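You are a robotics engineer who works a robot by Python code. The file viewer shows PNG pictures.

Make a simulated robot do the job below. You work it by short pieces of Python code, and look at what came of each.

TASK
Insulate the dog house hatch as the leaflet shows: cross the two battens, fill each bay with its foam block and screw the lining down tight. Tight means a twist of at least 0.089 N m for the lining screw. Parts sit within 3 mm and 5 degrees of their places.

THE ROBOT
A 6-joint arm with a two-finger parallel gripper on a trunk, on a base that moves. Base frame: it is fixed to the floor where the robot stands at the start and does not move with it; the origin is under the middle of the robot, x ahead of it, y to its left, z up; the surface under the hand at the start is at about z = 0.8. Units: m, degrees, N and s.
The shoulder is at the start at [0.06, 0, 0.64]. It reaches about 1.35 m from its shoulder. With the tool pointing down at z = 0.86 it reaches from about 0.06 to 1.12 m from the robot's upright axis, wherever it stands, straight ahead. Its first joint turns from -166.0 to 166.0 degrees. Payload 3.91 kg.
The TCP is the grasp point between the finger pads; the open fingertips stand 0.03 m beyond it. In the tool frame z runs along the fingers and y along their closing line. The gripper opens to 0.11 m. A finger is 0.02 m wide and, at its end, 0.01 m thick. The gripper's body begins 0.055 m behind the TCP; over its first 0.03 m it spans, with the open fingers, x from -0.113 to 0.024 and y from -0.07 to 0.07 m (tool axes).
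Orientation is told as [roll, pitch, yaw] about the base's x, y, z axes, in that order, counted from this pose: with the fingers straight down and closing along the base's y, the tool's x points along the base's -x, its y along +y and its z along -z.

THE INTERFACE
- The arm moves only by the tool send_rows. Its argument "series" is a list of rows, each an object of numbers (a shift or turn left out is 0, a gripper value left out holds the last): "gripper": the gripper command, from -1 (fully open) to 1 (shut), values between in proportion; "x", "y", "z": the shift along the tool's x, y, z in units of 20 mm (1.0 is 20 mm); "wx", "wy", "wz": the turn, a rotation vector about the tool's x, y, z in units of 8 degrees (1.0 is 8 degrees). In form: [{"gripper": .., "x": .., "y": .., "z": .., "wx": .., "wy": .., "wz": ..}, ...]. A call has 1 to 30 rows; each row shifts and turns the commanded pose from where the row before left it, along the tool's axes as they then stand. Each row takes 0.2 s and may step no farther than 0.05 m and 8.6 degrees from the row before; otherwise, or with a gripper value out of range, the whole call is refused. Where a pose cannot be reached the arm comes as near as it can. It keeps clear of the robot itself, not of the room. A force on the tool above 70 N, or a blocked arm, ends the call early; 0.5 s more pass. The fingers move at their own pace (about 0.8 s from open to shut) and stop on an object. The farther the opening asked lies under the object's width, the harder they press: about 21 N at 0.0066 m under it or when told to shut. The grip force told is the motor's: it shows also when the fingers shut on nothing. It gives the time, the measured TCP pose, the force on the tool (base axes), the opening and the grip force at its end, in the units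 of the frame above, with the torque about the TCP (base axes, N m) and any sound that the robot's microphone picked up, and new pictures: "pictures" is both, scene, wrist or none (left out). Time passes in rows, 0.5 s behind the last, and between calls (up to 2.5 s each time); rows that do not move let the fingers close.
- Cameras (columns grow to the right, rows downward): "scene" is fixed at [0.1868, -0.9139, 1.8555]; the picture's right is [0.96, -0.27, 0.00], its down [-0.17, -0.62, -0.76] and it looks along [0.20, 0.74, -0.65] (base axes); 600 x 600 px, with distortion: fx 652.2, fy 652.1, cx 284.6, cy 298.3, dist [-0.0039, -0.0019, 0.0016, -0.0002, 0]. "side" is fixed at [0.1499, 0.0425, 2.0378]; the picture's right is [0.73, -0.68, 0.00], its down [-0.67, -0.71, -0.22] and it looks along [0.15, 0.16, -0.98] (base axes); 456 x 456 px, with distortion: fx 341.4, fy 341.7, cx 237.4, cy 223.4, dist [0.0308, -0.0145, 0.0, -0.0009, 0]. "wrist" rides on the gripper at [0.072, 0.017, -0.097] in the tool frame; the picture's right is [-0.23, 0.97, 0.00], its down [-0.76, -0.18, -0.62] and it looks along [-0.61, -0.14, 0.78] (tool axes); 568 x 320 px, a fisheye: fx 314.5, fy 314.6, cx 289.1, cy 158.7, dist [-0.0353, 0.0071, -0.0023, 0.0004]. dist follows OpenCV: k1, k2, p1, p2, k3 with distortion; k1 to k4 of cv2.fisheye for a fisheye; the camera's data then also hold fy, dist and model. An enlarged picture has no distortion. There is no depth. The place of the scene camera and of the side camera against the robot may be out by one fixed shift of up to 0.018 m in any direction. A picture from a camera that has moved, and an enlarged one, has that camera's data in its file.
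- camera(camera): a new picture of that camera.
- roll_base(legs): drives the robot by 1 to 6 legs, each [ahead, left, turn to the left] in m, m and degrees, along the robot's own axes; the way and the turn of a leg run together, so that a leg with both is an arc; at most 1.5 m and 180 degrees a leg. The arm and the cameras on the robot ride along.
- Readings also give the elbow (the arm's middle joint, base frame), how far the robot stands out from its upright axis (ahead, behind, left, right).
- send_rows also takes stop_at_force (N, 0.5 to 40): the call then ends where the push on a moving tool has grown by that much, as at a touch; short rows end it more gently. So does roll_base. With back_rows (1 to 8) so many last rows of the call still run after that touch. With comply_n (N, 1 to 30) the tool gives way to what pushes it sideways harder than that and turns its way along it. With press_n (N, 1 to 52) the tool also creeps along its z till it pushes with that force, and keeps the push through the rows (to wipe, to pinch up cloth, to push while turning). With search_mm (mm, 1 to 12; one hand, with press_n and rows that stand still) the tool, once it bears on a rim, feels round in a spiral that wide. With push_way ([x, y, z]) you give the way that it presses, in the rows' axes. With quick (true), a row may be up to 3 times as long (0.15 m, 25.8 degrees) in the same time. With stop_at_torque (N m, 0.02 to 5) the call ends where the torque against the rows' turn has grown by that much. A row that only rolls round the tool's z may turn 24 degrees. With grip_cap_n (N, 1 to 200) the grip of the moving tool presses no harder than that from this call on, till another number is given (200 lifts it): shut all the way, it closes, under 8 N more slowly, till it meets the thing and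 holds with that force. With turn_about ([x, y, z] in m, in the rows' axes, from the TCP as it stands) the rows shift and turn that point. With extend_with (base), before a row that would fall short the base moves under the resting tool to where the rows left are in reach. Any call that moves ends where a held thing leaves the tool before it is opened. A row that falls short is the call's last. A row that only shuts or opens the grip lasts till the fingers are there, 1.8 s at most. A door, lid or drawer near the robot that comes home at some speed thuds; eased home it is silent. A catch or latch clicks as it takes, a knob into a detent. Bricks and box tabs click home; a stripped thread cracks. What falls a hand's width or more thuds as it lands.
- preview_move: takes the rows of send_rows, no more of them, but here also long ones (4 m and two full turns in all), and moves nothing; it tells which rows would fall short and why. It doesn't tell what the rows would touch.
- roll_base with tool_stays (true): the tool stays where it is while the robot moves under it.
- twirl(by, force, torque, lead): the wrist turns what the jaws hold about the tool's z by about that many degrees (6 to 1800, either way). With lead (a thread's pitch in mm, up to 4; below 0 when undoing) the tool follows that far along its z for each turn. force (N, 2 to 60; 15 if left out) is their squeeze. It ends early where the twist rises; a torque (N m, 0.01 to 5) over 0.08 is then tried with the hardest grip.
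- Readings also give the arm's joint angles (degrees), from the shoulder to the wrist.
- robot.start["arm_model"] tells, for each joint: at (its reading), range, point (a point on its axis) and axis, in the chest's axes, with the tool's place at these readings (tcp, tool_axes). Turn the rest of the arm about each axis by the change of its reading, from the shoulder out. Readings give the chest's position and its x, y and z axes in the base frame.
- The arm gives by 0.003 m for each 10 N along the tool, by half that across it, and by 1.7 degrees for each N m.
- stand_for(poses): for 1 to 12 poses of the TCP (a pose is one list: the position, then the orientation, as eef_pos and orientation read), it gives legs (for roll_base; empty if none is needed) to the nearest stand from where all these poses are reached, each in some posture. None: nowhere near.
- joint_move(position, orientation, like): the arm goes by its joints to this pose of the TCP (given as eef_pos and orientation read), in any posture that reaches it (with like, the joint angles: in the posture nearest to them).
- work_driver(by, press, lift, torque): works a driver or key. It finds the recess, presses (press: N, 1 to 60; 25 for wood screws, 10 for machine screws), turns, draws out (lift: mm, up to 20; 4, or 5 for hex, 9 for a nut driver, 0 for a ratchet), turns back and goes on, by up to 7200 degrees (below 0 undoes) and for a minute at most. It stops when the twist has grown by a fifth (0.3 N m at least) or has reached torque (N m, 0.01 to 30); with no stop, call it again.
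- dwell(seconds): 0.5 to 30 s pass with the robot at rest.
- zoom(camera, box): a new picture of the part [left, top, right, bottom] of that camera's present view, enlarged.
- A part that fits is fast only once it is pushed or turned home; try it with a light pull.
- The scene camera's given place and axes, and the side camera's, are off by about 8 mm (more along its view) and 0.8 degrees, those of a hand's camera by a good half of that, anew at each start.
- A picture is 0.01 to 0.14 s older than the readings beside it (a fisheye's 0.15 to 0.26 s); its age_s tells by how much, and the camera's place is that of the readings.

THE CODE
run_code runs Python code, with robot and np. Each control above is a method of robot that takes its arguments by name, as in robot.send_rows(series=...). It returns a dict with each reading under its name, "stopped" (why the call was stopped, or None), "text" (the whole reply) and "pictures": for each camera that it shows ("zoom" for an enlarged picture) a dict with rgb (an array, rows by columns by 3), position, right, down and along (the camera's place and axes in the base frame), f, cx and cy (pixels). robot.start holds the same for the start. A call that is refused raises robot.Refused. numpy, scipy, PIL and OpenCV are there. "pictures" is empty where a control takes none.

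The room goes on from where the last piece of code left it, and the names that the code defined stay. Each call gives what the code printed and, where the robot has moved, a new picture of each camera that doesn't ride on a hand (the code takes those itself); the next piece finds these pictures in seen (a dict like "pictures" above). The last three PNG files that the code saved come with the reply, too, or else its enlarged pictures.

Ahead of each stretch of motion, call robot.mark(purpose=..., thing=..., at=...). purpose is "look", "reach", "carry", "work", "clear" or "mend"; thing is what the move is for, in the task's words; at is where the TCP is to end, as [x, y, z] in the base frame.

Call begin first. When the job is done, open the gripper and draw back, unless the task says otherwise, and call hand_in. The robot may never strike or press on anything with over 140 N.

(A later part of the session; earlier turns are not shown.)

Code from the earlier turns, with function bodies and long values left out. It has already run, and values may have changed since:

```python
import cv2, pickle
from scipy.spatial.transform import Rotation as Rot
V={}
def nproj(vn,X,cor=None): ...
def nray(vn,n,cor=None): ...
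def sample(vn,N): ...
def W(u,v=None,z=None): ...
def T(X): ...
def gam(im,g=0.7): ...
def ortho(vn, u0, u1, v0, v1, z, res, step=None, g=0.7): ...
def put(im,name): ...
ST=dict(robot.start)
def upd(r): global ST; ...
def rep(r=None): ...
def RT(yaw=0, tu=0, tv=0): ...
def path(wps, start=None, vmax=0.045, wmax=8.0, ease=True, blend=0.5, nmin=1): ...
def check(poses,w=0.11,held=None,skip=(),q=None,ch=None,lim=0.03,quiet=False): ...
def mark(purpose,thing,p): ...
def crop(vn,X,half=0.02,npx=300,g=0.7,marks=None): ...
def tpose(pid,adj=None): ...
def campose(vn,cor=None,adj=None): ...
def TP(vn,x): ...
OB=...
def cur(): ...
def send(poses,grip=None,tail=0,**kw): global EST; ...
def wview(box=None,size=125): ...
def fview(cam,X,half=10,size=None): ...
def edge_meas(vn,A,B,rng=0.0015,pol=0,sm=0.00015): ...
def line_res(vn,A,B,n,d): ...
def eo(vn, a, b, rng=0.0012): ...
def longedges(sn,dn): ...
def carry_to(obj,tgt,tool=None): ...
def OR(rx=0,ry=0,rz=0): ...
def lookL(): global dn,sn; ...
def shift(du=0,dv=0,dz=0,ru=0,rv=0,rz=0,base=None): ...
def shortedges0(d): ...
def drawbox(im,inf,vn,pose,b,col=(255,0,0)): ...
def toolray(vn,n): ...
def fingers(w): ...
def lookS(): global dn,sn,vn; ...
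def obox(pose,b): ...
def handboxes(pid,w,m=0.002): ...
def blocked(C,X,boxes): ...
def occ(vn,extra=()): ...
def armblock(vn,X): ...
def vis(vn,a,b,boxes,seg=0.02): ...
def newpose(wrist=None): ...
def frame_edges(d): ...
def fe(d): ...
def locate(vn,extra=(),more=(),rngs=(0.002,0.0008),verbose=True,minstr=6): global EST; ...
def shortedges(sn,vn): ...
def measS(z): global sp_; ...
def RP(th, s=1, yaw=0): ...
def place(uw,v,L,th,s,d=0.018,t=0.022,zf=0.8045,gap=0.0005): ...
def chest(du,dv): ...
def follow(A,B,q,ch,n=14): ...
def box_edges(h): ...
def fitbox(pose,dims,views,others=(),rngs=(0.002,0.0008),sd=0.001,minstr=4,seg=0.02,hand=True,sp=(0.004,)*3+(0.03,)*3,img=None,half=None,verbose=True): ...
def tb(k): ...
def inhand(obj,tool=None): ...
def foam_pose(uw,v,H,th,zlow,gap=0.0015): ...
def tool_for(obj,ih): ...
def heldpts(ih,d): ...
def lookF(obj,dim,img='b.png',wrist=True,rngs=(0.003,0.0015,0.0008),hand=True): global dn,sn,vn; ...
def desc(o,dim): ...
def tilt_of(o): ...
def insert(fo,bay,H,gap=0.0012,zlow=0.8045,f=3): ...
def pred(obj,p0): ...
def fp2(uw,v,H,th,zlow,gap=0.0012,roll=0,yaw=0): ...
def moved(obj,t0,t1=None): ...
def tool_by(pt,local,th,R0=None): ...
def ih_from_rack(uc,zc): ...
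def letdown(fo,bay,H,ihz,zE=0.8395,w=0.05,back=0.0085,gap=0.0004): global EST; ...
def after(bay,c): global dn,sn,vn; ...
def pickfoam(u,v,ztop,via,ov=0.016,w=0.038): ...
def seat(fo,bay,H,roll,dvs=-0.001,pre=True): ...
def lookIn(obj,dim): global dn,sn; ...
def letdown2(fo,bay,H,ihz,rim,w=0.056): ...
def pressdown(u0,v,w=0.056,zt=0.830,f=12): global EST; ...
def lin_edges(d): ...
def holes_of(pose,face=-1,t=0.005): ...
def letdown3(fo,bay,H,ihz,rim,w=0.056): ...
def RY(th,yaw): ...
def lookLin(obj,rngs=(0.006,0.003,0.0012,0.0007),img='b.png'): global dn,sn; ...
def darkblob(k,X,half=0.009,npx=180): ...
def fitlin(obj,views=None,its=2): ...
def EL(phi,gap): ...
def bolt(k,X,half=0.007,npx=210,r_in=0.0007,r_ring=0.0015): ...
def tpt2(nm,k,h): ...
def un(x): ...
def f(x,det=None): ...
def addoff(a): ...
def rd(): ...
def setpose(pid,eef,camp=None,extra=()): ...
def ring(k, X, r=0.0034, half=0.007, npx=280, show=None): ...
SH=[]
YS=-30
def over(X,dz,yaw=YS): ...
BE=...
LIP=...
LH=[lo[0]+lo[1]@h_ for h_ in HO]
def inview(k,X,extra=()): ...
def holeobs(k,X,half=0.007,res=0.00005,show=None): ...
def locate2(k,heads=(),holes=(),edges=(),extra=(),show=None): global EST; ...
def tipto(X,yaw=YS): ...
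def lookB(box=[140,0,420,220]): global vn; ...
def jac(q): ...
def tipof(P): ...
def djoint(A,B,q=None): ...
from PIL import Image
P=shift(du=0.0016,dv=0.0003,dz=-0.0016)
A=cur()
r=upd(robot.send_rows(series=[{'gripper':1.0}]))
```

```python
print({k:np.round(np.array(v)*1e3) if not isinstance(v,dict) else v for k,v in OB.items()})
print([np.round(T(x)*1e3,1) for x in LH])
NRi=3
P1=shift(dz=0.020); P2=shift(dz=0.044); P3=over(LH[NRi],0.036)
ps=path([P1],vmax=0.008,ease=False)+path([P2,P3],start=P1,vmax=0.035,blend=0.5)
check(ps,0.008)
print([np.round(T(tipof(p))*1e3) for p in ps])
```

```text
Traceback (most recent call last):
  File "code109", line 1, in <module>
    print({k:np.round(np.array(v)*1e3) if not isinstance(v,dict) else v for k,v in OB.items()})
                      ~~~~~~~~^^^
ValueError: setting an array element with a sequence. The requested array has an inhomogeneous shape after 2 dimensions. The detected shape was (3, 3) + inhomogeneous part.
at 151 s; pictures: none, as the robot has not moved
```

```python
for k,v in OB.items(): print(k,v)
print([np.round(T(x)*1e3,1) for x in LH])
NRi=3
P1=shift(dz=0.020); P2=shift(dz=0.044); P3=over(LH[NRi],0.036)
ps=path([P1],vmax=0.008,ease=False)+path([P2,P3],start=P1,vmax=0.035,blend=0.5)
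check(ps,0.008)
print([np.round(T(tipof(p))*1e3) for p in ps])
```

```text
table (array([0.5835, 0.0195, 0.779 ]), array([[1., 0., 0.],
       [0., 1., 0.],
       [0., 0., 1.]]), array([0.3615, 0.4975, 0.019 ]))
wall (array([1.096, 0.   , 1.25 ]), array([[1., 0., 0.],
       [0., 1., 0.],
       [0., 0., 1.]]), array([0.104, 2.   , 1.25 ]))
postR (array([ 0.975 , -0.4875,  1.25  ]), array([[1., 0., 0.],
       [0., 1., 0.],
       [0., 0., 1.]]), array([0.025 , 0.0425, 1.25  ]))
postL (array([0.975, 0.55 , 1.25 ]), array([[1., 0., 0.],
       [0., 1., 0.],
       [0., 0., 1.]]), array([0.025, 0.05 , 1.25 ]))
frame (array([ 0.436 , -0.0185,  0.8155]), array([[1., 0., 0.],
       [0., 1., 0.],
       [0., 0., 1.]]), array([0.15  , 0.2005, 0.0175]))
jig (array([ 0.4375, -0.018 ,  0.8045]), array([[1., 0., 0.],
       [0., 1., 0.],
       [0., 0., 1.]]), array([0.1715, 0.223 , 0.0065]))
screws (array([ 0.326 , -0.359 ,  0.8103]), array([[1., 0., 0.],
       [0., 1., 0.],
       [0., 0., 1.]]), array([0.045 , 0.045 , 0.0122]))
rack (array([0.461 , 0.382 , 0.8235]), array([[1., 0., 0.],
       [0., 1., 0.],
       [0., 0., 1.]]), array([0.051 , 0.13  , 0.0255]))
panels (array([ 0.525 , -0.8515,  0.745 ]), array([[1., 0., 0.],
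       [0., 1., 0.],
       [0., 0., 1.]]), array([0.225 , 0.3485, 0.245 ]))
leafbase (array([0.772 , 0.1635, 0.8005]), array([[1., 0., 0.],
       [0., 1., 0.],
       [0., 0., 1.]]), array([0.098 , 0.2105, 0.0025]))
driver (array([ 0.765, -0.205,  0.816]), array([[1., 0., 0.],
       [0., 1., 0.],
       [0., 0., 1.]]), array([0.02 , 0.105, 0.018]))
leaflet (array([0.7505, 0.163 , 0.931 ]), array([[ 0.4992, -0.    , -0.8665],
       [ 0.    ,  1.    , -0.    ],
       [ 0.8665,  0.    ,  0.4992]]), array([0.152, 0.211, 0.003]))
[array([567. , 161.9, 832.7]), array([ 567. , -200.1,  833.1]), array([305. , 162. , 832.8]), array([ 305. , -200. ,  833.1])]
10 rows; q end [ 28.   9.   0.  97.  -0.  73. -19.] min [ 28.   9.   0.  80.  -0.  73. -23.] max [ 31.  23.   0.  97.  -0.  78. -19.] maxstep 4.0
  near: {'fing-screws': (15, 0)}
[array([ 349., -337.,  837.]), array([ 349., -337.,  844.]), array([ 349., -337.,  850.]), array([ 349., -337.,  865.]), array([ 341., -314.,  873.]), array([ 333., -286.,  872.]), array([ 324., -258.,  871.]), array([ 315., -230.,  870.]), array([ 308., -210.,  869.]), array([ 305., -200.,  869.])]
at 151 s; pictures: none, as the robot has not moved
```

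```python
mark('carry','lining screw',over(LH[NRi],0.012)[0])
r=send(ps,tail=2)
LEFT=[1,2,3]
vn=wview([140,0,420,220],95); sh=[]; locate2(vn,[],[LH[NRi]],LIP,show=sh)
im,inf=crop(vn,TP(vn,[0,0,0.036]),half=0.02,npx=600,marks=[TP(vn,[0,0,z]) for z in (0.0252,0.0303,0.045,0.05)]); put(im,'a.png')
p=V[vn]['tiles'][-1]; Image.fromarray(p['rgb']).resize((1136,640),Image.LANCZOS).save('b.png')
X=TP(vn,[0,0,0.038]); a=fview('scene',X,20); im,_=crop(a,X,half=0.025,npx=500); put(im,'c.png')
```

```text
t 153.1 stop None | uvz [ 304.3 -199.9  900.7] ori(tab) [ -0.1    0.   -30.09] F(tab) [-0.4  0.9 -0.2] Tq [-0.05  0.01 -0.01] w 0.0079 gf 21.0 q [27.7, 9.5, 0.0, 96.9, -0.3, 73.4, -19.4]
   extra {'mean force': [-0.13, 0.4, 0.1], "joints allow a turn about the tool's z of": [190.0, -150.0]}
locate2 edges 5 0.03 pts [-0.   0.1] adj [ 0.47 -1.6   0.57] [-0.   -0.02 -0.  ] sd [0.18 0.16 0.47]
   tip [ 304.66 -202.38  869.17] ori [ -0.09  -0.08 -30.3 ]
at 153 s; pictures: scene, side, a.png, b.png, c.png
```

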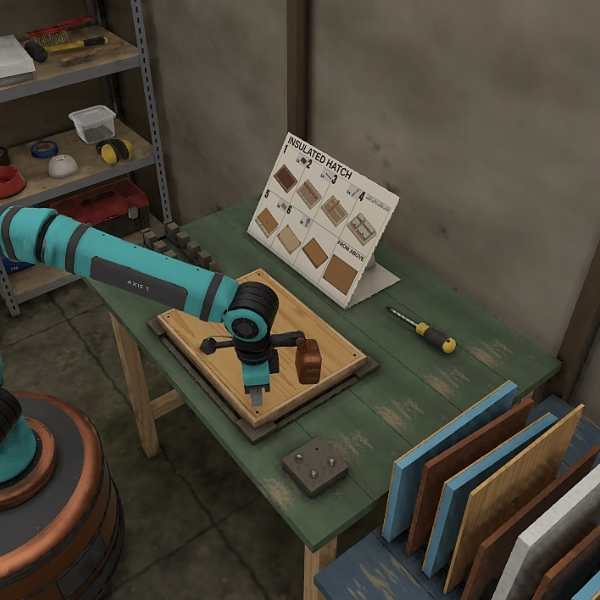

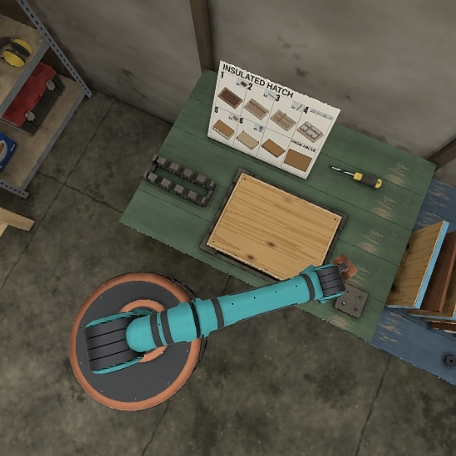

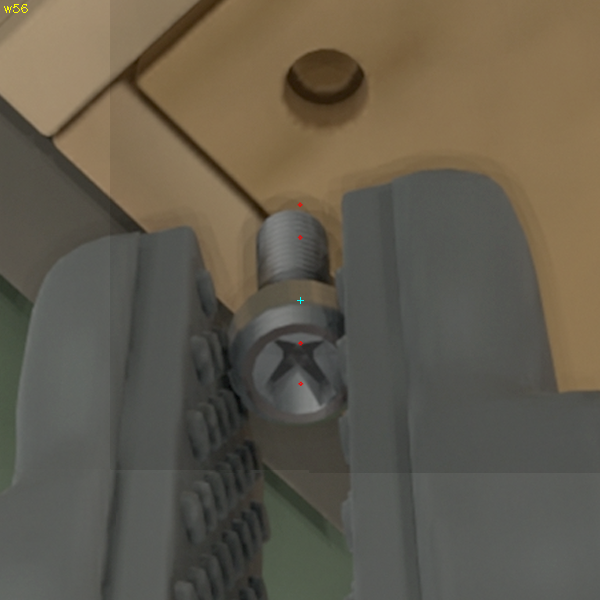

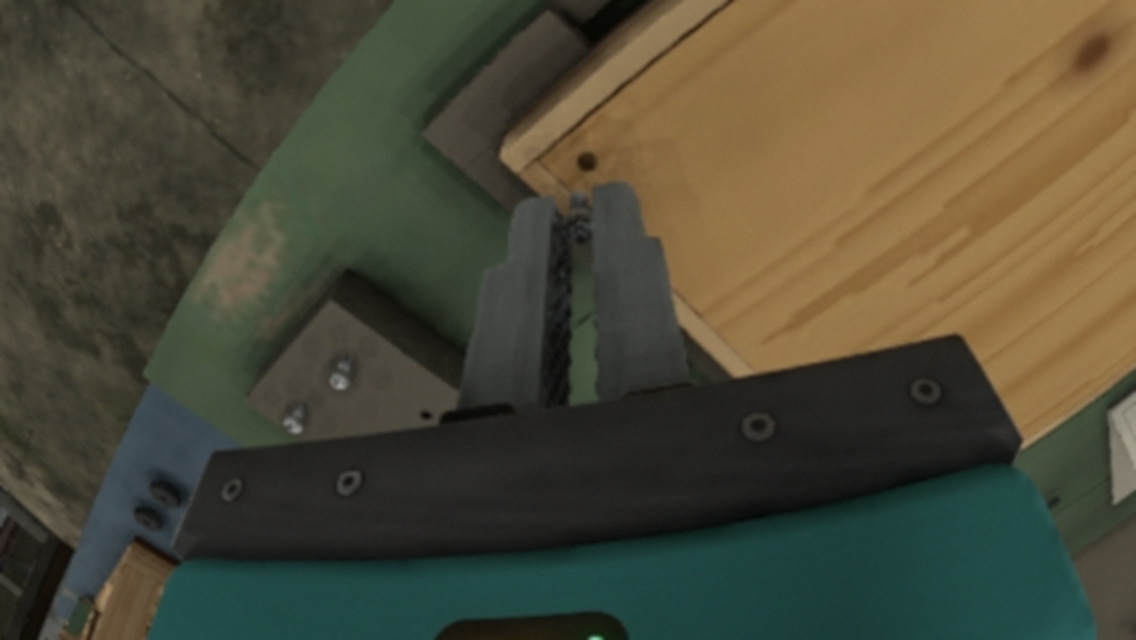

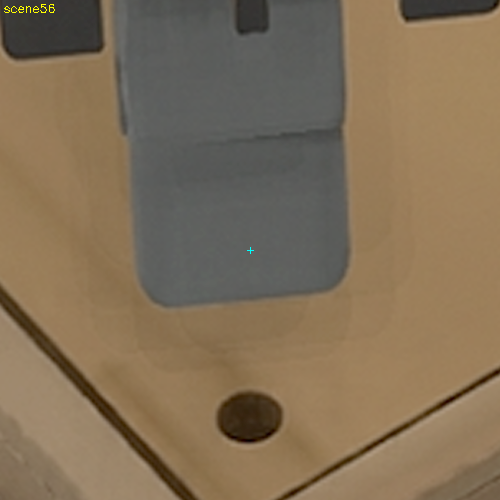

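```python
def wzoom(vn,X,half_px=14):
    # one extra sharp tile round X
    p=V[vn]['tiles'][-1]
    return None
def drawscrew(vn,H,tip,half=0.011,npx=880,cen=None,hh=0.004,rh=0.00435,rs=0.0025,draw=True):
    H=np.array(H,float); tip=np.array(tip,float); ax=(tip-H)/np.linalg.norm(tip-H); e1=np.cross([0,1,0],ax); e1/=np.linalg.norm(e1); e2=np.cross(ax,e1)
    im,(n0,res)=crop(vn,TP(vn,cen if cen is not None else [0,0,0.034]),half=half,npx=npx,g=0.6)
    if draw:
      for c,r_,col in ((H,0.0034,(255,0,0)),(H+ax*hh,rh,(0,255,0)),(tip,rs,(255,255,0))):
        an=np.linspace(0,2*np.pi,48); P_=c+r_*(np.cos(an)[:,None]*e1+np.sin(an)[:,None]*e2)
        q=(nproj(vn,TP(vn,P_))-n0)/res
        for x in q: cv2.circle(im,(int(x[0]*16),int(x[1]*16)),12,col,-1,cv2.LINE_AA,4)
    return im
im=drawscrew(vn,[0.0009,-0.0002,0.0252],[0.0009,-0.0002,0.0252+0.004+0.018]); put(im,'a.png')
```

```text
at 153 s; pictures: a.png
```

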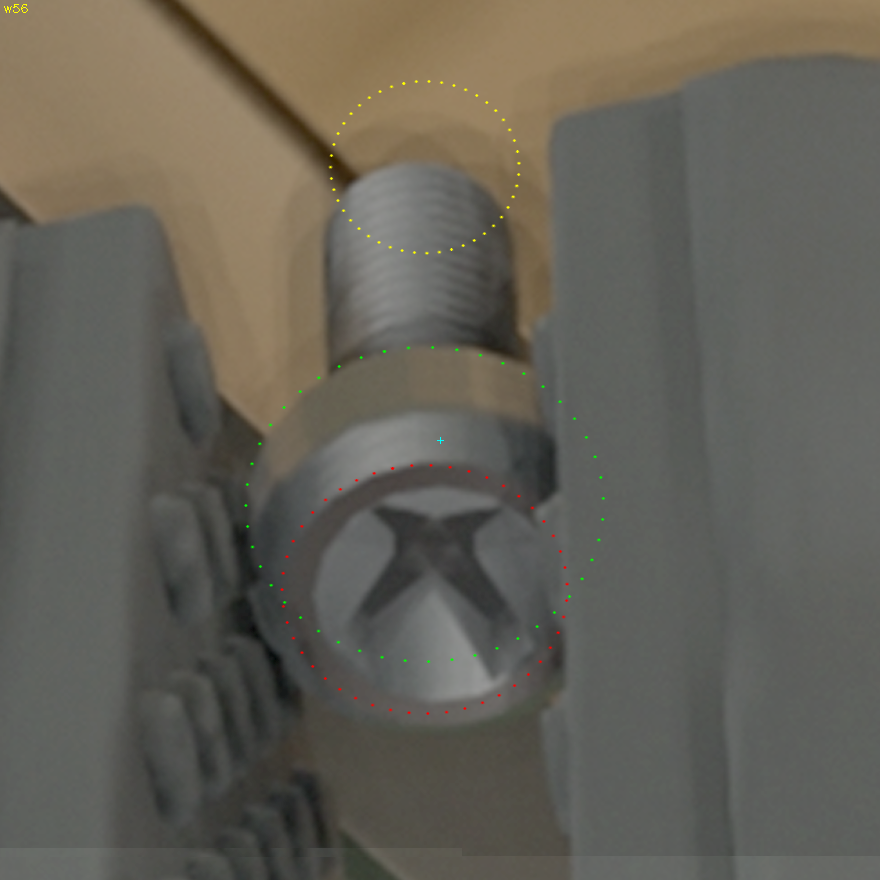

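```python
H0=np.array([0.0009,-0.0002,0.0252])
a=drawscrew('w55',H0,H0+[0,0,0.0131],npx=660,half=0.0095,cen=[0,0,0.032]); b=drawscrew('w56',H0,H0+[0,0,0.018],npx=660,half=0.0095,cen=[0,0,0.032]); put(np.hstack([a,b]),'a.png')
# stripe profile along the near side of the shank
zs=np.arange(0.031,0.045,0.00002); c=np.array([0.072,0.017,0]); c/=np.linalg.norm(c)
prof=0
for an in (-0.3,-0.15,0,0.15,0.3):
    d=Rot.from_rotvec([0,0,an]).apply(c)
    X=np.array([0.0009,-0.0002,0])+d*0.0025+zs[:,None]*[0,0,1]
    prof=prof+sample('w56',nproj('w56',TP('w56',X))[None]).astype(float).mean(2)[0]
from scipy.ndimage import gaussian_filter1d as gf1
hp=gf1(prof,5)-gf1(prof,30)
from scipy.signal import find_peaks
pk=find_peaks(hp,distance=20)[0]; print(np.round(zs[pk]*1e3,2),np.round(np.diff(zs[pk])*1e3,2))
```

```text
[31.44 32.42 33.48 34.52 35.16 36.   36.78 37.56 38.36 39.14 39.9  40.72 41.54 42.28] [0.98 1.06 1.04 0.64 0.84 0.78 0.78 0.8  0.78 0.76 0.82 0.82 0.74]
at 153 s; pictures: a.png
```

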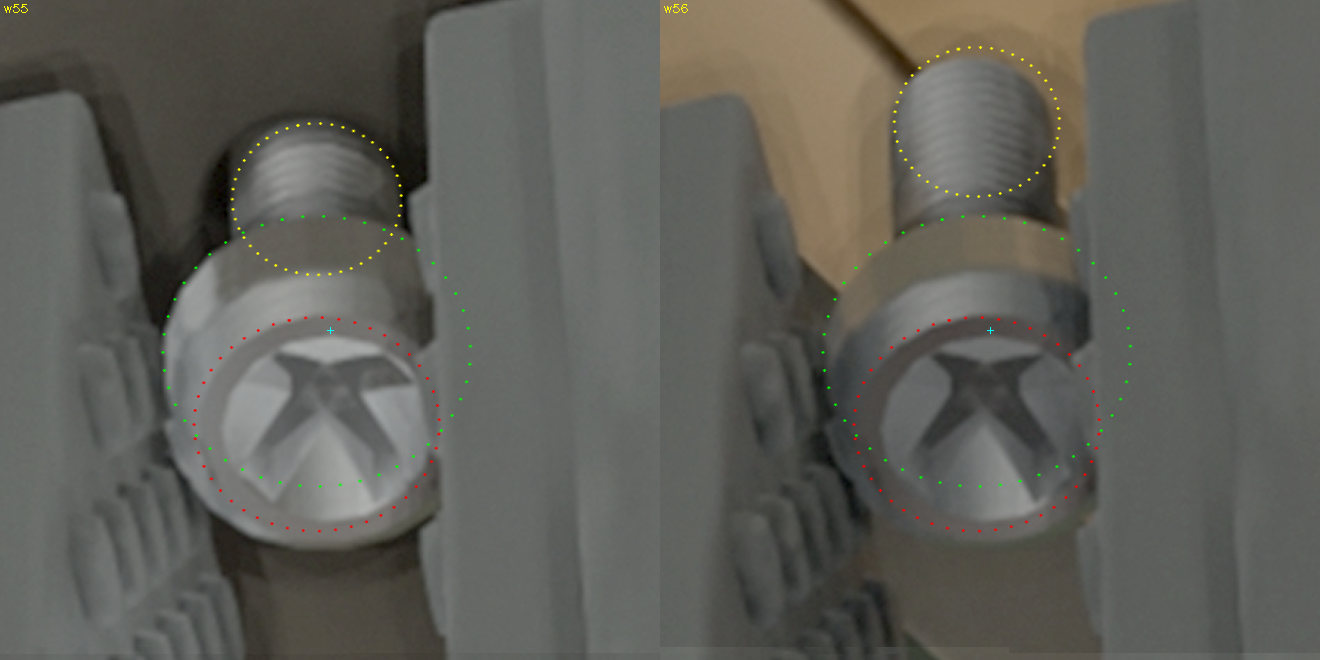

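```python
FH=[W(0.5666,0.1622,0.828),W(0.5667,-0.1997,0.828),W(0.3048,0.1623,0.828),W(0.3048,-0.1997,0.828)]
HC=[(np.array(LH[i])+np.array(FH[i]))/2 for i in range(4)]
for i in range(4): HC[i][2]=LH[i][2]
ST_=np.array([0.0009,-0.0002,0.0432])   # screw tip in the tool frame
def screwto(i,dz,yaw=YS,R=None):
    R=RT(yaw) if R is None else R
    return HC[i]+[0,0,dz]-R@ST_,R
def lookS(i,hole=True):
    global vn
    vn=wview([140,0,420,220],95); sh=[]; locate2(vn,[],[LH[i]] if hole else [],LIP,show=sh)
    p,R=cur(); print('   screw tip - hole (uvz)',np.round(T(p+R@ST_-HC[i])*1e3,2),' axis-hole',np.round(T(p+R@[0,0,ST_[2]]-HC[i])*1e3,2))
    a=drawscrew(vn,ST_-[0,0,0.018],ST_,npx=600,half=0.014,cen=[0,0,0.038])
    s=fview('scene',TP(vn,[0,0,0.035]),20); w=ST['gripper_width']
    mk=[TP(vn,[sx*0.0102,sy*(w/2+0.004),z]) for sx in(-1,1) for sy in (-1,1) for z in (0.02,0.027)]+[LH[i],TP(vn,ST_)]
    b,_=crop(s,TP(vn,[0,0,0.035]),half=0.02,npx=600,marks=mk)
    put(np.hstack([a,b]),'a.png')
    if sh: put(np.hstack(sh),'b.png')
P=screwto(NRi,0.004)
ps=path([P],vmax=0.008); print(len(ps),np.round(djoint(cur(),P),2))
A=cur(); r=send(ps,tail=2); lookS(NRi); print('actual',np.round(djoint(A,cur()),2))
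```

```text
4 [-0.16  0.32  1.63  0.06 -1.85 -0.15]
t 154.4 stop None | uvz [ 304.7 -196.6  879.4] ori(tab) [ -0.1    0.1  -29.69] F(tab) [-0.7  0.3 -0.5] Tq [ 0.01 -0.03  0.01] w 0.0079 gf 21.2 q [27.5, 9.8, 0.0, 98.6, -0.3, 71.5, -19.7]
   extra {'mean force': [0.47, -0.06, -0.08], "joints allow a turn about the tool's z of": [190.0, -150.0]}
locate2 edges 4 0.06 pts [-0.1  0.1] adj [ 1.22 -1.44  0.32] [-0.01 -0.    0.01] sd [0.31 0.16 0.66]
   tip [ 306.2  -198.9   848.67] ori [ -0.04  -0.03 -29.88]
   screw tip - hole (uvz) [0.44 1.24 2.65]  axis-hole [1.32 0.96 2.65]
actual [-0.27  0.34  1.77  0.03 -2.05 -0.15]
at 154 s; pictures: scene, side, a.png, b.png
```

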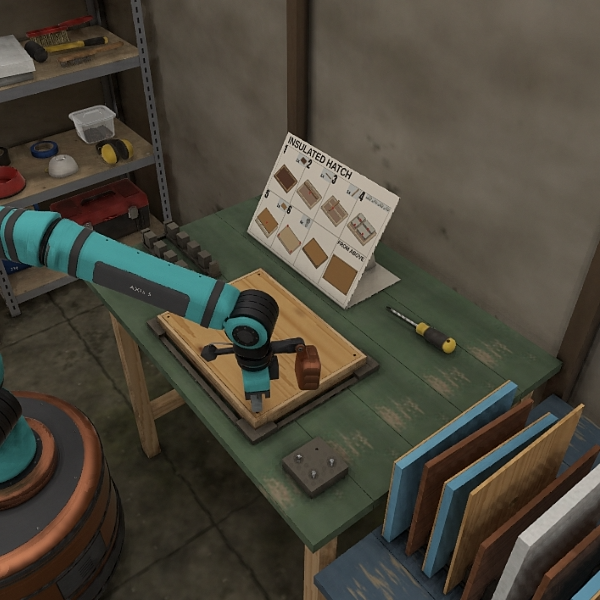

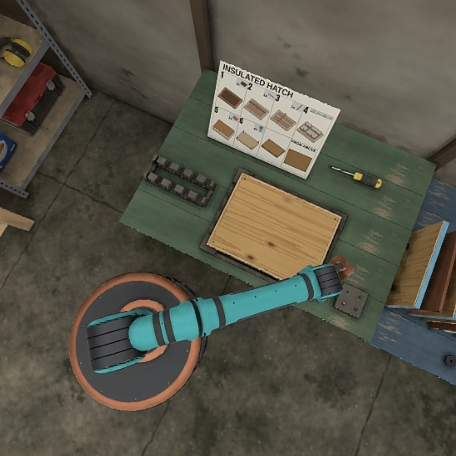

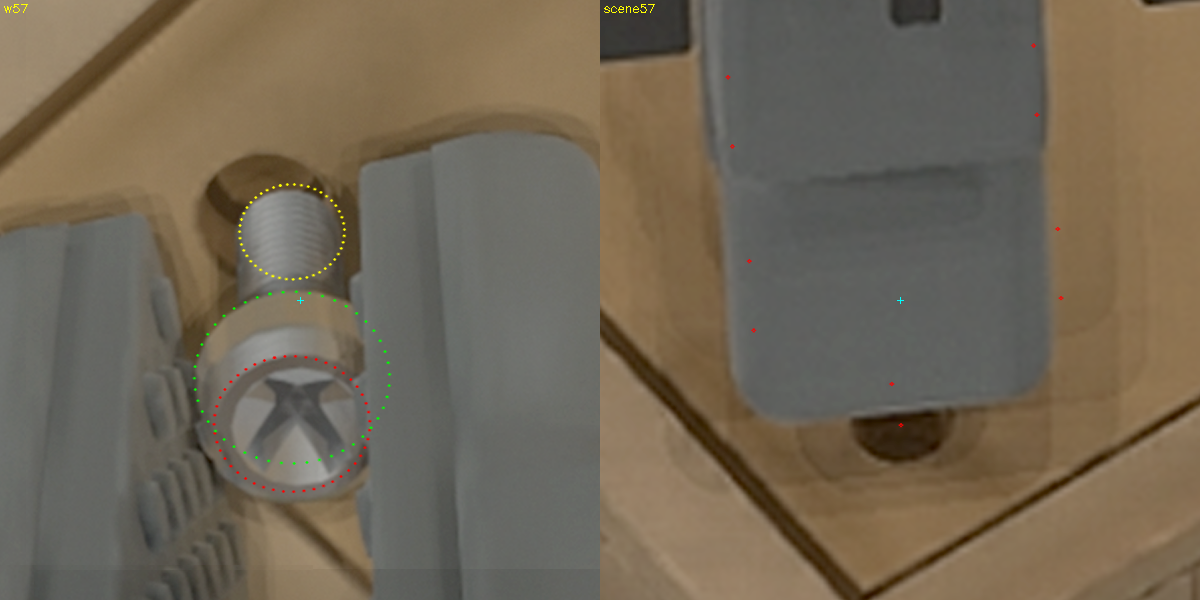

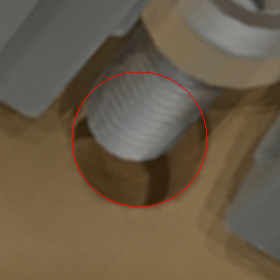

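```python
vn=wview([0,0,568,230],110); sh=[]
locate2(vn,[SH[i] for i in LEFT],[LH[NRi]],LIP+BE,show=sh)
p,R=cur(); print('   screw tip - hole (uvz)',np.round(T(p+R@ST_-HC[NRi])*1e3,2))
put(np.hstack(sh),'b.png')
p_=V[vn]['tiles'][-1]; Image.fromarray(p_['rgb']).resize((1136,640),Image.LANCZOS).save('c.png')
print([k for k in V if k.startswith('scene')])
print([np.round(T(np.array(e))*1e3,1).tolist() for e in LIP])
```

```text
locate2 edges 7 0.02 pts [  0.2   1.4  -0.2 -11.1] adj [ 1.13 -2.21  0.77] [-0.04 -0.    0.13] sd [0.32 0.17 0.69]
   tip [ 306.12 -199.67  849.12] ori [ -0.07  -0.05 -29.75]
   screw tip - hole (uvz) [0.36 0.45 3.1 ]
['scene0', 'scene1', 'scene2', 'scene4', 'scene5', 'scene6', 'scene7', 'scene8', 'scene10', 'scene11', 'scene12', 'scene13', 'scene14', 'scene16', 'scene17', 'scene18', 'scene19', 'scene20', 'scene21', 'scene22', 'scene23', 'scene24', 'scene26', 'scene27', 'scene28', 'scene29', 'scene30', 'scene32', 'scene33', 'scene34', 'scene35', 'scene37', 'scene38', 'scene39', 'scene40', 'scene41', 'scene42', 'scene44', 'scene45', 'scene46', 'scene47', 'scene48', 'scene49', 'scene50', 'scene56', 'scene57']
[[[585.8, -215.7, 833.2], [585.7, 178.3, 833.0]], [[288.7, 181.2, 832.6], [582.7, 181.3, 833.0]], [[285.8, -215.8, 832.8], [285.7, 178.2, 832.6]], [[288.8, -218.8, 832.8], [582.8, -218.7, 833.2]]]
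at 154 s; pictures: b.png, c.png
```

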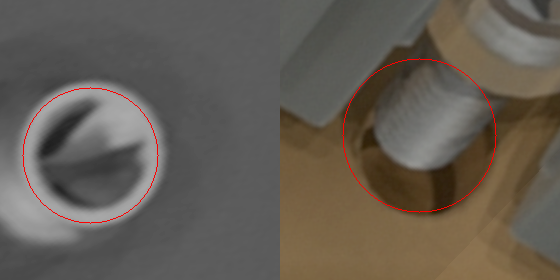

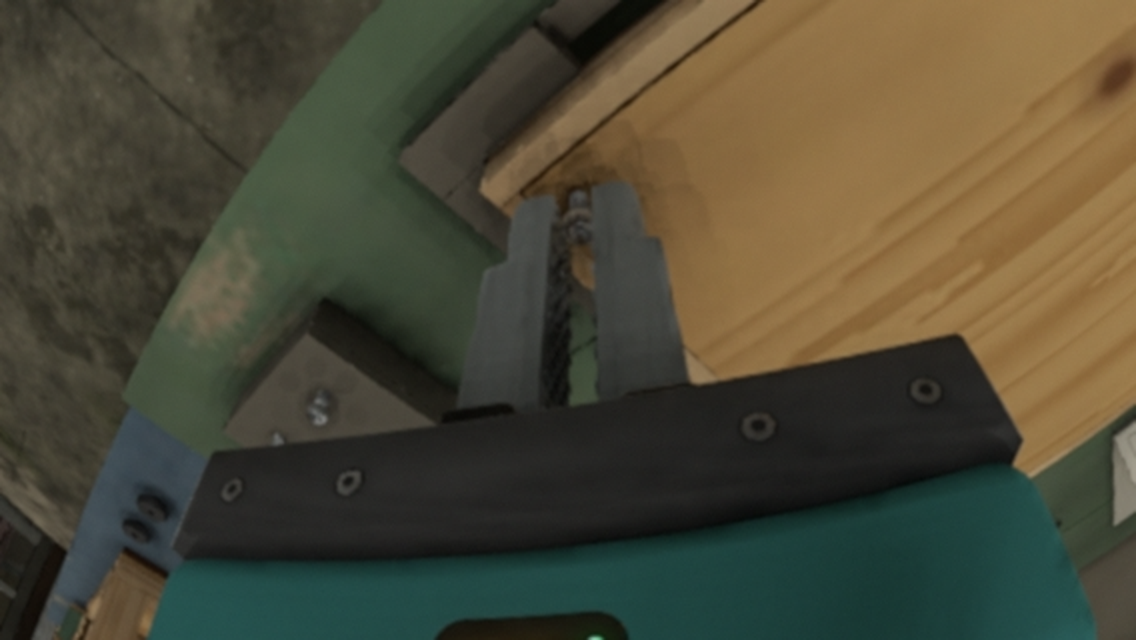

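```python
def holeobs(k,X,half=0.007,res=0.00005,show=None,R0=0.00325):
    # template match of the rim's radial gradient, with the held screw and the fingers masked
    t=T(X); im=ortho(k,t[0]-half,t[0]+half,t[1]-half,t[1]+half,t[2],res,g=1).astype(np.float32)[:280,:280]; g=cv2.GaussianBlur(np.log(im[...,0]+10),(0,0),1.5)
    sat=(im[...,0]-im[...,2])/(im[...,0]+5); ok=cv2.erode((cv2.GaussianBlur(sat,(0,0),1.5)>0.33).astype(np.uint8),np.ones((7,7),np.uint8)).astype(np.float32)
    gx=np.clip(cv2.Sobel(g,cv2.CV_32F,1,0)/8,-.04,.04)*ok; gy=np.clip(cv2.Sobel(g,cv2.CV_32F,0,1)/8,-.04,.04)*ok
    R_=int(R0/res)+6; yy,xx=np.mgrid[-R_:R_+1,-R_:R_+1]; rr=np.hypot(xx,yy)+1e-6; K=np.exp(-((rr-R0/res)/1.5)**2)
    sc=cv2.filter2D(gx,-1,(K*xx/rr).astype(np.float32),borderType=cv2.BORDER_CONSTANT)+cv2.filter2D(gy,-1,(K*yy/rr).astype(np.float32),borderType=cv2.BORDER_CONSTANT)
    y,x=np.mgrid[:280,:280]; sc[np.hypot(x-140,y-140)>75]=-9
    i=np.unravel_index(np.argmax(sc),sc.shape); c=np.array([i[1],i[0]],float)
    for ax,(a,b,d) in enumerate(((sc[i[0],i[1]-1],sc[i],sc[i[0],i[1]+1]),(sc[i[0]-1,i[1]],sc[i],sc[i[0]+1,i[1]]))):
        if a+d-2*b<0: c[ax]+=np.clip(0.5*(a-d)/(a+d-2*b),-.5,.5)
    if show is not None:
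        o=gam(im.astype(np.uint8)); cv2.circle(o,(int(c[0]*16),int(c[1]*16)),int(R0/res*16),(255,0,0),1,cv2.LINE_AA,4); show.append(o)
    return nproj(k,W(t[0]+half-c[1]*res,t[1]+half-c[0]*res,t[2])),sc[i]
sh=[]; locate2(vn,[SH[i] for i in LEFT],[LH[NRi]],LIP+BE,show=sh)
p,R=cur(); print('   screw tip - hole (uvz)',np.round(T(p+R@ST_-HC[NRi])*1e3,2))
put(np.hstack(sh),'b.png')
def drawfing(s,pid,w,half=0.018,npx=600):
    p,R=tpose(pid); X=p+R@[0,0,0.028]; im,(n0,res)=crop(s,X,half=half,npx=npx)
    for sy in (-1,1):
        for yy,col in ((w/2+0.001,(255,0,0)),(w/2+0.008,(0,255,0))):
            P_=np.array([[0.01,sy*yy,0.008],[0.01,sy*yy,0.0303],[-0.01,sy*yy,0.0303],[-0.01,sy*yy,0.008]])@R.T+p
            q=(nproj(s,P_)-n0)/res; cv2.polylines(im,[(q*16).astype(np.int32)],False,col,1,cv2.LINE_AA,4)
    return im
put(np.hstack([drawfing('scene56','56',0.0079),drawfing('scene57',V[vn]['pid'],0.0079)]),'a.png')
print(np.round(cur()[1].T@(campose('scene57')[0]-cur()[0]),3))
```

```text
locate2 edges 12 0.05 pts [ 0.1  0.4 -0.1 -0.2] adj [ 0.85 -0.8   2.02] [-0.09  0.03  0.14] sd [0.14 0.13 0.3 ]
   tip [ 305.82 -198.29  850.37] ori [ -0.13  -0.04 -29.75]
   screw tip - hole (uvz) [0.05 1.82 4.35]
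[ 0.046 -0.854 -0.977]
at 154 s; pictures: b.png, a.png
```

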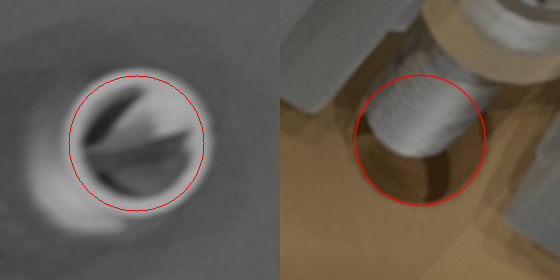

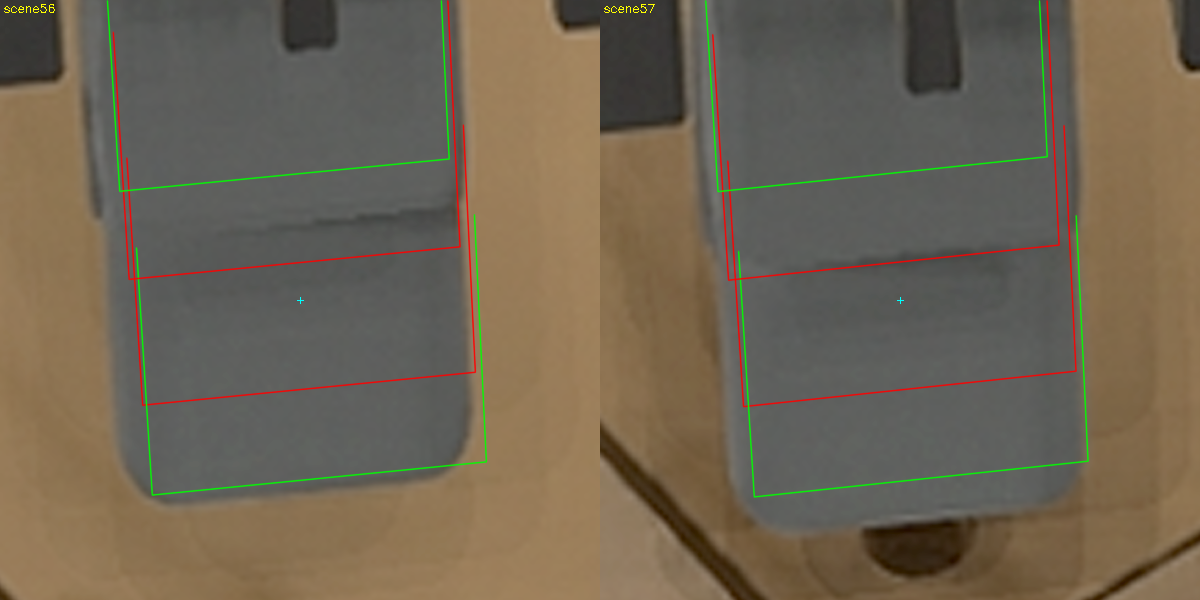

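```python
ps=[shift(0.0001,-0.0010,-0.0006),shift(0.0001,-0.0017,-0.0014)]+[shift(0.0001,-0.0017,-0.0014-0.0008*k) for k in range(1,13)]
r=send(ps,stop_at_force=2.5); print(r['text'][:600])
def lookS(i,hole=True,heads=True):
    global vn
    vn=wview([0,0,568,230],110); sh=[]; locate2(vn,[SH[j] for j in LEFT] if heads else [],[LH[i]] if hole else [],LIP+BE,show=sh)
    p,R=cur(); print('   screw tip - hole (uvz)',np.round(T(p+R@ST_-HC[i])*1e3,2),' axis-hole',np.round(T(p+R@[0,0,ST_[2]]-HC[i])*1e3,2))
    a=drawscrew(vn,ST_-[0,0,0.018],ST_,npx=600,half=0.014,cen=[0,0,0.038])
    s=fview('scene',TP(vn,[0,0,0.035]),20); b=drawfing(s,V[vn]['pid'],ST['gripper_width'])
    put(np.hstack([a,b]),'a.png')
    if sh: put(np.hstack(sh),'b.png')
lookS(NRi)
```

```text
t 158.0 stop stopped in row 14: the force on the tool changed by as much as was asked; the commanded pose now lies on the row's line, as far along as the tool got | uvz [ 305.5 -198.8  871.3] ori(tab) [ -0.2    0.1  -29.69] F(tab) [-1.3 -2.   0.2] Tq [-0.    0.05  0.  ] w 0.0079 gf 20.9 q [27.6, 10.2, 0.0, 99.2, -0.4, 70.5, -19.7]
   extra {"joints allow a turn about the tool's z of": [190.0, -150.0], 'stopped in row 14': "the force on the tool changed by as much as was asked; the commanded pose now lies on the row's line, as far along as the tool got"}
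time: 158.0
eef_pos: [0.3572, -0.0724, 0.8713]
orientation: [-0.2, 0.1, -8.1]
ft_force: [-0.5, -2.3, 0.2]
wrist_torque: [-0.02, 0.05, 0.0]
gripper_width: 0.0079
finger_force: 20.9
joint angles: [27.6, 10.2, 0.0, 99.2, -0.4, 70.5, -19.7]
elbow: [-0.1154, 0.1797, 1.2169]
joints allow a turn about the tool's z of: [190.0, -150.0]
robot x, y, heading: [-0.3068, 0.2517, -0.3]
stands out: [0.79, 0.305, 0.305, 0.385]
chest position: [-0.2444, 0.2483, 0.6413]
chest axes: [[1.0, -0.0044, -0.0009], [0.0044, 1.0, 0.0041], [0.0009, -0.0041, 1.0]]
stopped in row 14: the force on the tool changed by as much
locate2 edges 10 0.09 pts [-0.   0.4] adj [ 0.16 -1.06 -0.31] [-0.01  0.01  0.07] sd [0.18 0.13 0.36]
   tip [ 305.44 -200.49  839.26] ori [ -0.15   0.03 -29.77]
   screw tip - hole (uvz) [-0.35 -0.37 -6.76]  axis-hole [ 0.53 -0.65 -6.76]
at 158 s; pictures: scene, side, a.png, b.png
```

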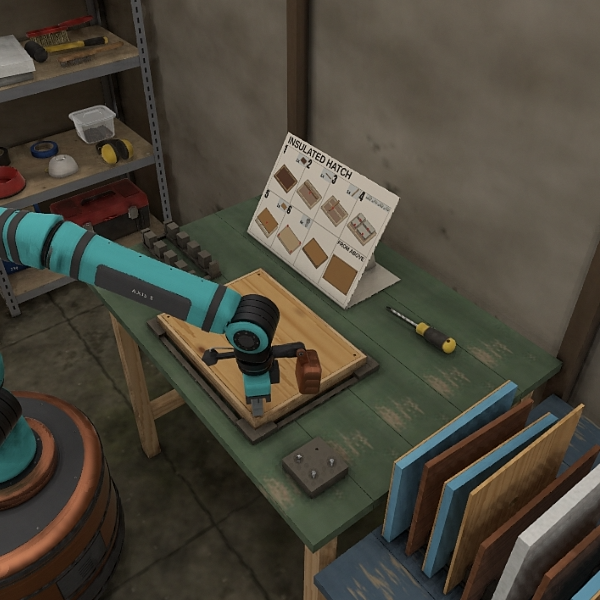

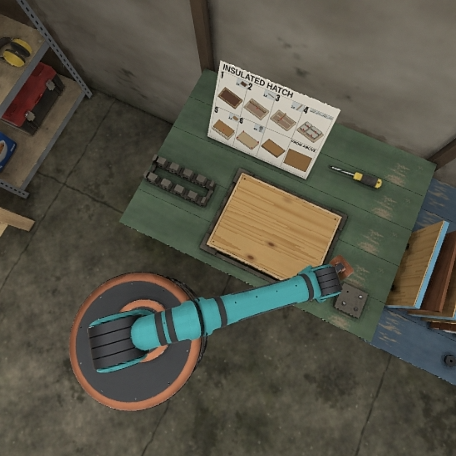

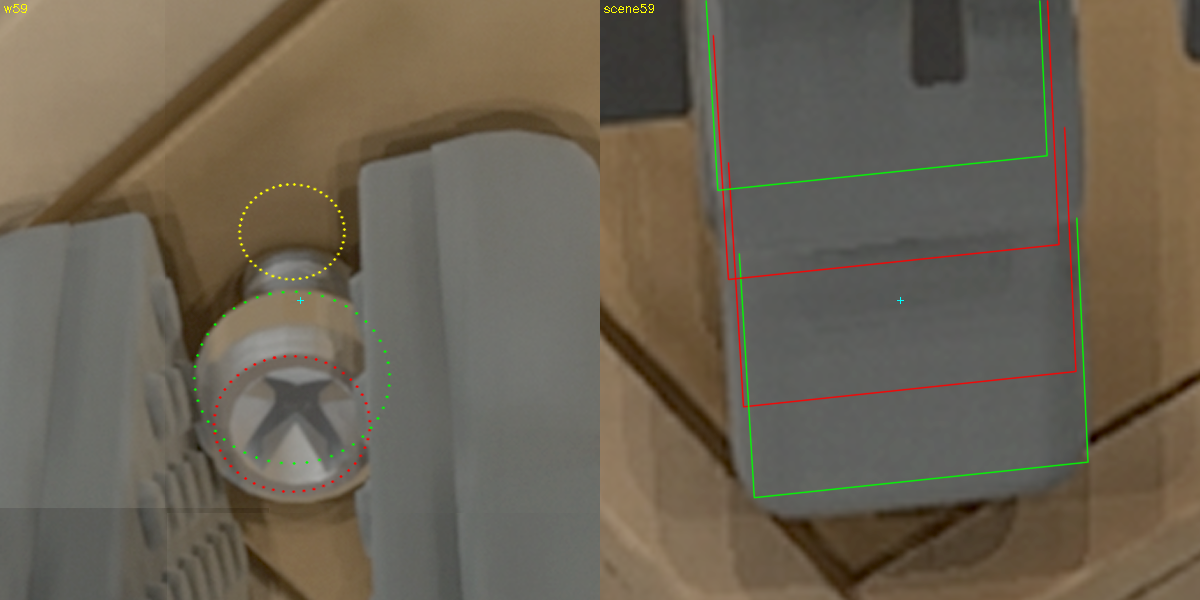

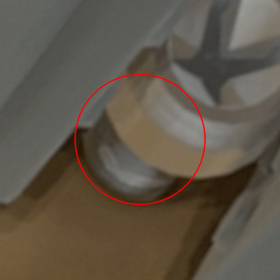

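```python
mark('work','lining screw',cur()[0]-[0,0,0.004])
r=upd(robot.send_rows(series=[{'x':0.0}]*4,press_n=3)); rep(r); EST=rd()
lookS(NRi,hole=False)
```

```text
t 159.0 stop None | uvz [ 305.4 -198.7  871.3] ori(tab) [ -0.2    0.   -29.69] F(tab) [-0.7 -1.8  2.4] Tq [-0.07  0.03  0.01] w 0.0079 gf 21.1 q [27.6, 10.2, 0.0, 99.2, -0.4, 70.4, -19.7]
   extra {'mean force': [-0.91, -2.21, 2.26], "joints allow a turn about the tool's z of": [190.0, -150.0]}
locate2 edges 10 0.06 pts [] adj [ 0.07 -0.35 -0.13] [-0.05  0.03  0.09] sd [0.28 0.49 0.36]
   tip [ 305.33 -199.8   839.38] ori [ -0.22  -0.06 -29.75]
   screw tip - hole (uvz) [-0.45  0.29 -6.64]  axis-hole [ 0.44  0.02 -6.64]
at 159 s; pictures: scene, side, a.png
```

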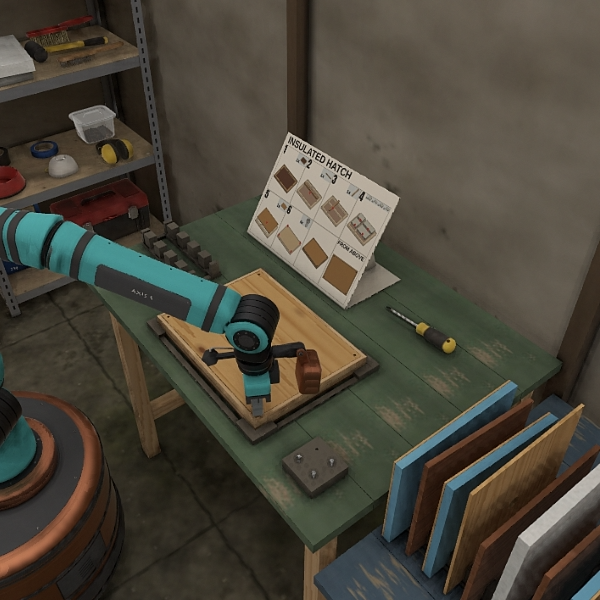

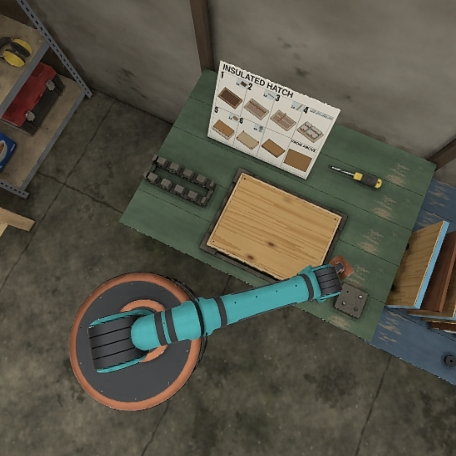

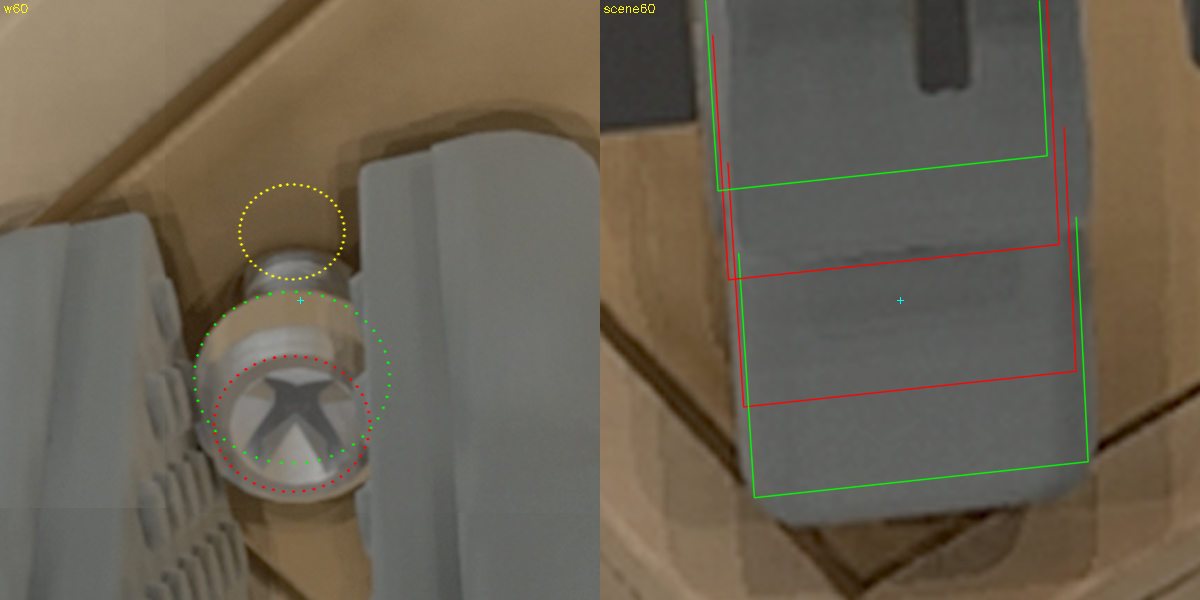

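```python
r=upd(robot.twirl(by=360,lead=0.8,force=15)); print(r['text']); EST=rd(); rep(r)
vn=wview([0,0,568,230],110); p_=V[vn]['tiles'][-1]; Image.fromarray(p_['rgb']).resize((1136,640),Image.LANCZOS).save('c.png')
im,_=crop(vn,TP(vn,[0,0,0.03]),half=0.014,npx=600,marks=[TP(vn,[0,0,0.0252]),LH[NRi]]); put(im,'a.png')
```

```text
time: 183.0
eef_pos: [0.3551, -0.0719, 0.8692]
orientation: [0.1, 0.8, -8.3]
ft_force: [-1.0, -0.3, -0.7]
mean force: [0.28, -0.26, 0.21]
wrist_torque: [-0.01, -0.01, 0.03]
gripper_width: 0.015
finger_force: 0.1
joint angles: [27.7, 10.4, 0.0, 99.1, -0.4, 71.1, -19.5]
elbow: [-0.1127, 0.1782, 1.2171]
robot x, y, heading: [-0.3068, 0.2517, -0.3]
stands out: [0.79, 0.305, 0.305, 0.386]
chest position: [-0.2451, 0.2475, 0.6398]
chest axes: [[1.0, -0.0042, -0.001], [0.0043, 1.0, 0.004], [0.0009, -0.004, 1.0]]
fingers rolled: 360.0
strokes: 4
t 183.0 stop None | uvz [ 303.7 -197.5  869.2] ori(tab) [  0.1    0.8  -29.89] F(tab) [-1.   0.1 -0.7] Tq [-0.01 -0.01  0.03] w 0.015 gf 0.1 q [27.7, 10.4, 0.0, 99.1, -0.4, 71.1, -19.5]
   extra {'mean force': [0.28, -0.26, 0.21], 'fingers rolled': 360.0, 'strokes': 4}
at 183 s; pictures: scene, side, c.png, a.png
```

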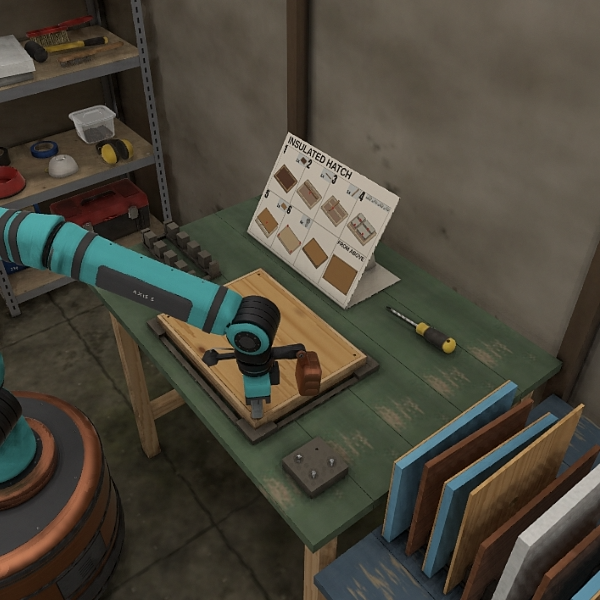

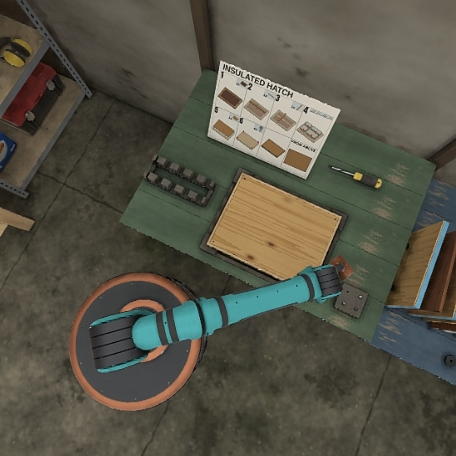

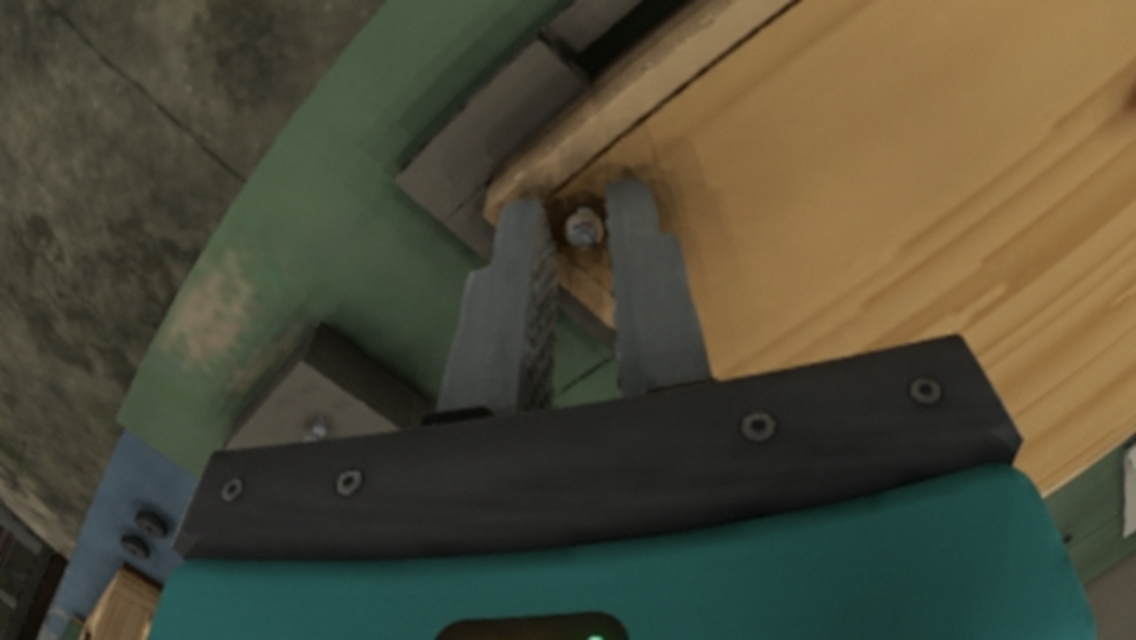

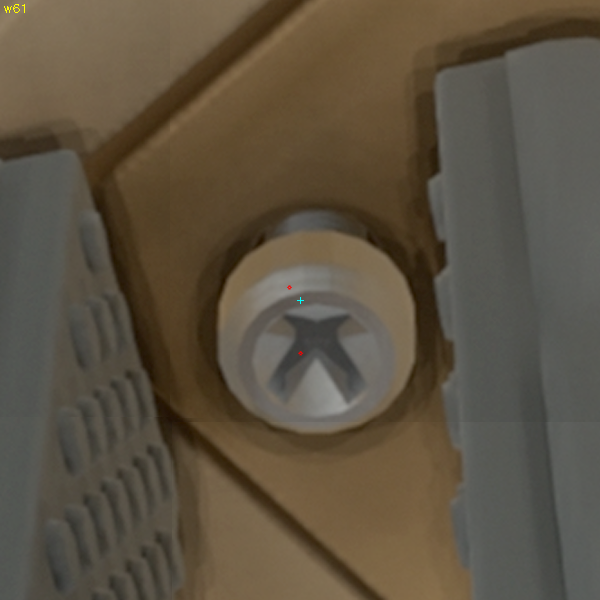

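```python
sh=[]; locate2(vn,[SH[j] for j in LEFT],[LH[NRi]],LIP+BE,show=sh); put(np.hstack(sh),'b.png')
def headz(vn,i,z0=None,show=None):
    # height of the head's top over the lining, taking it to be on the hole's axis
    p,R=tpose(V[vn]['pid']); X=FH[i].copy(); X[2]=z0 if z0 else (p+R@[0,0,0.026])[2]
    for _ in range(2):
        n,sc=ring(vn,X,show=show if _ else None); o,d=nray(vn,n)
        s=np.linalg.lstsq(d[:2,None],(FH[i]-o)[:2],rcond=None)[0][0]; Y=o+s*d; X[2]=Y[2]
    print('   head top over lining',round((Y[2]-LH[i][2])*1e3,2),'miss',np.round(T(Y-X)[:2]*1e3,2),'score',round(float(sc),1),'head in tool',np.round(R.T@(Y-p)*1e3,2),'tips over lining',round((tipof((p,R))[2]-LH[i][2])*1e3,2))
    return Y
sh=[]; Y=headz(vn,NRi,show=sh); put(np.hstack(sh),'c.png')
t=T(LH[NRi])
ims=[ortho(k,t[0]-0.025,t[0]+0.025,t[1]-0.025,t[1]+0.025,t[2],0.00008,step=0.005) for k in ('w56',vn)]
put(np.hstack(ims),'a.png')
```

```text
locate2 edges 9 0.01 pts [  0.  -12.9] adj [-0.07  1.74 -0.19] [ 0.01 -0.01  0.  ] sd [0.2  0.15 0.4 ]
   tip [ 303.96 -196.71  837.07] ori [  0.16   0.66 -30.02]
   head top over lining 4.32 miss [1.08 1.17] score 12.4 head in tool [-2.56 -0.61 29.9 ] tips over lining 3.95
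at 183 s; pictures: b.png, c.png, a.png
```

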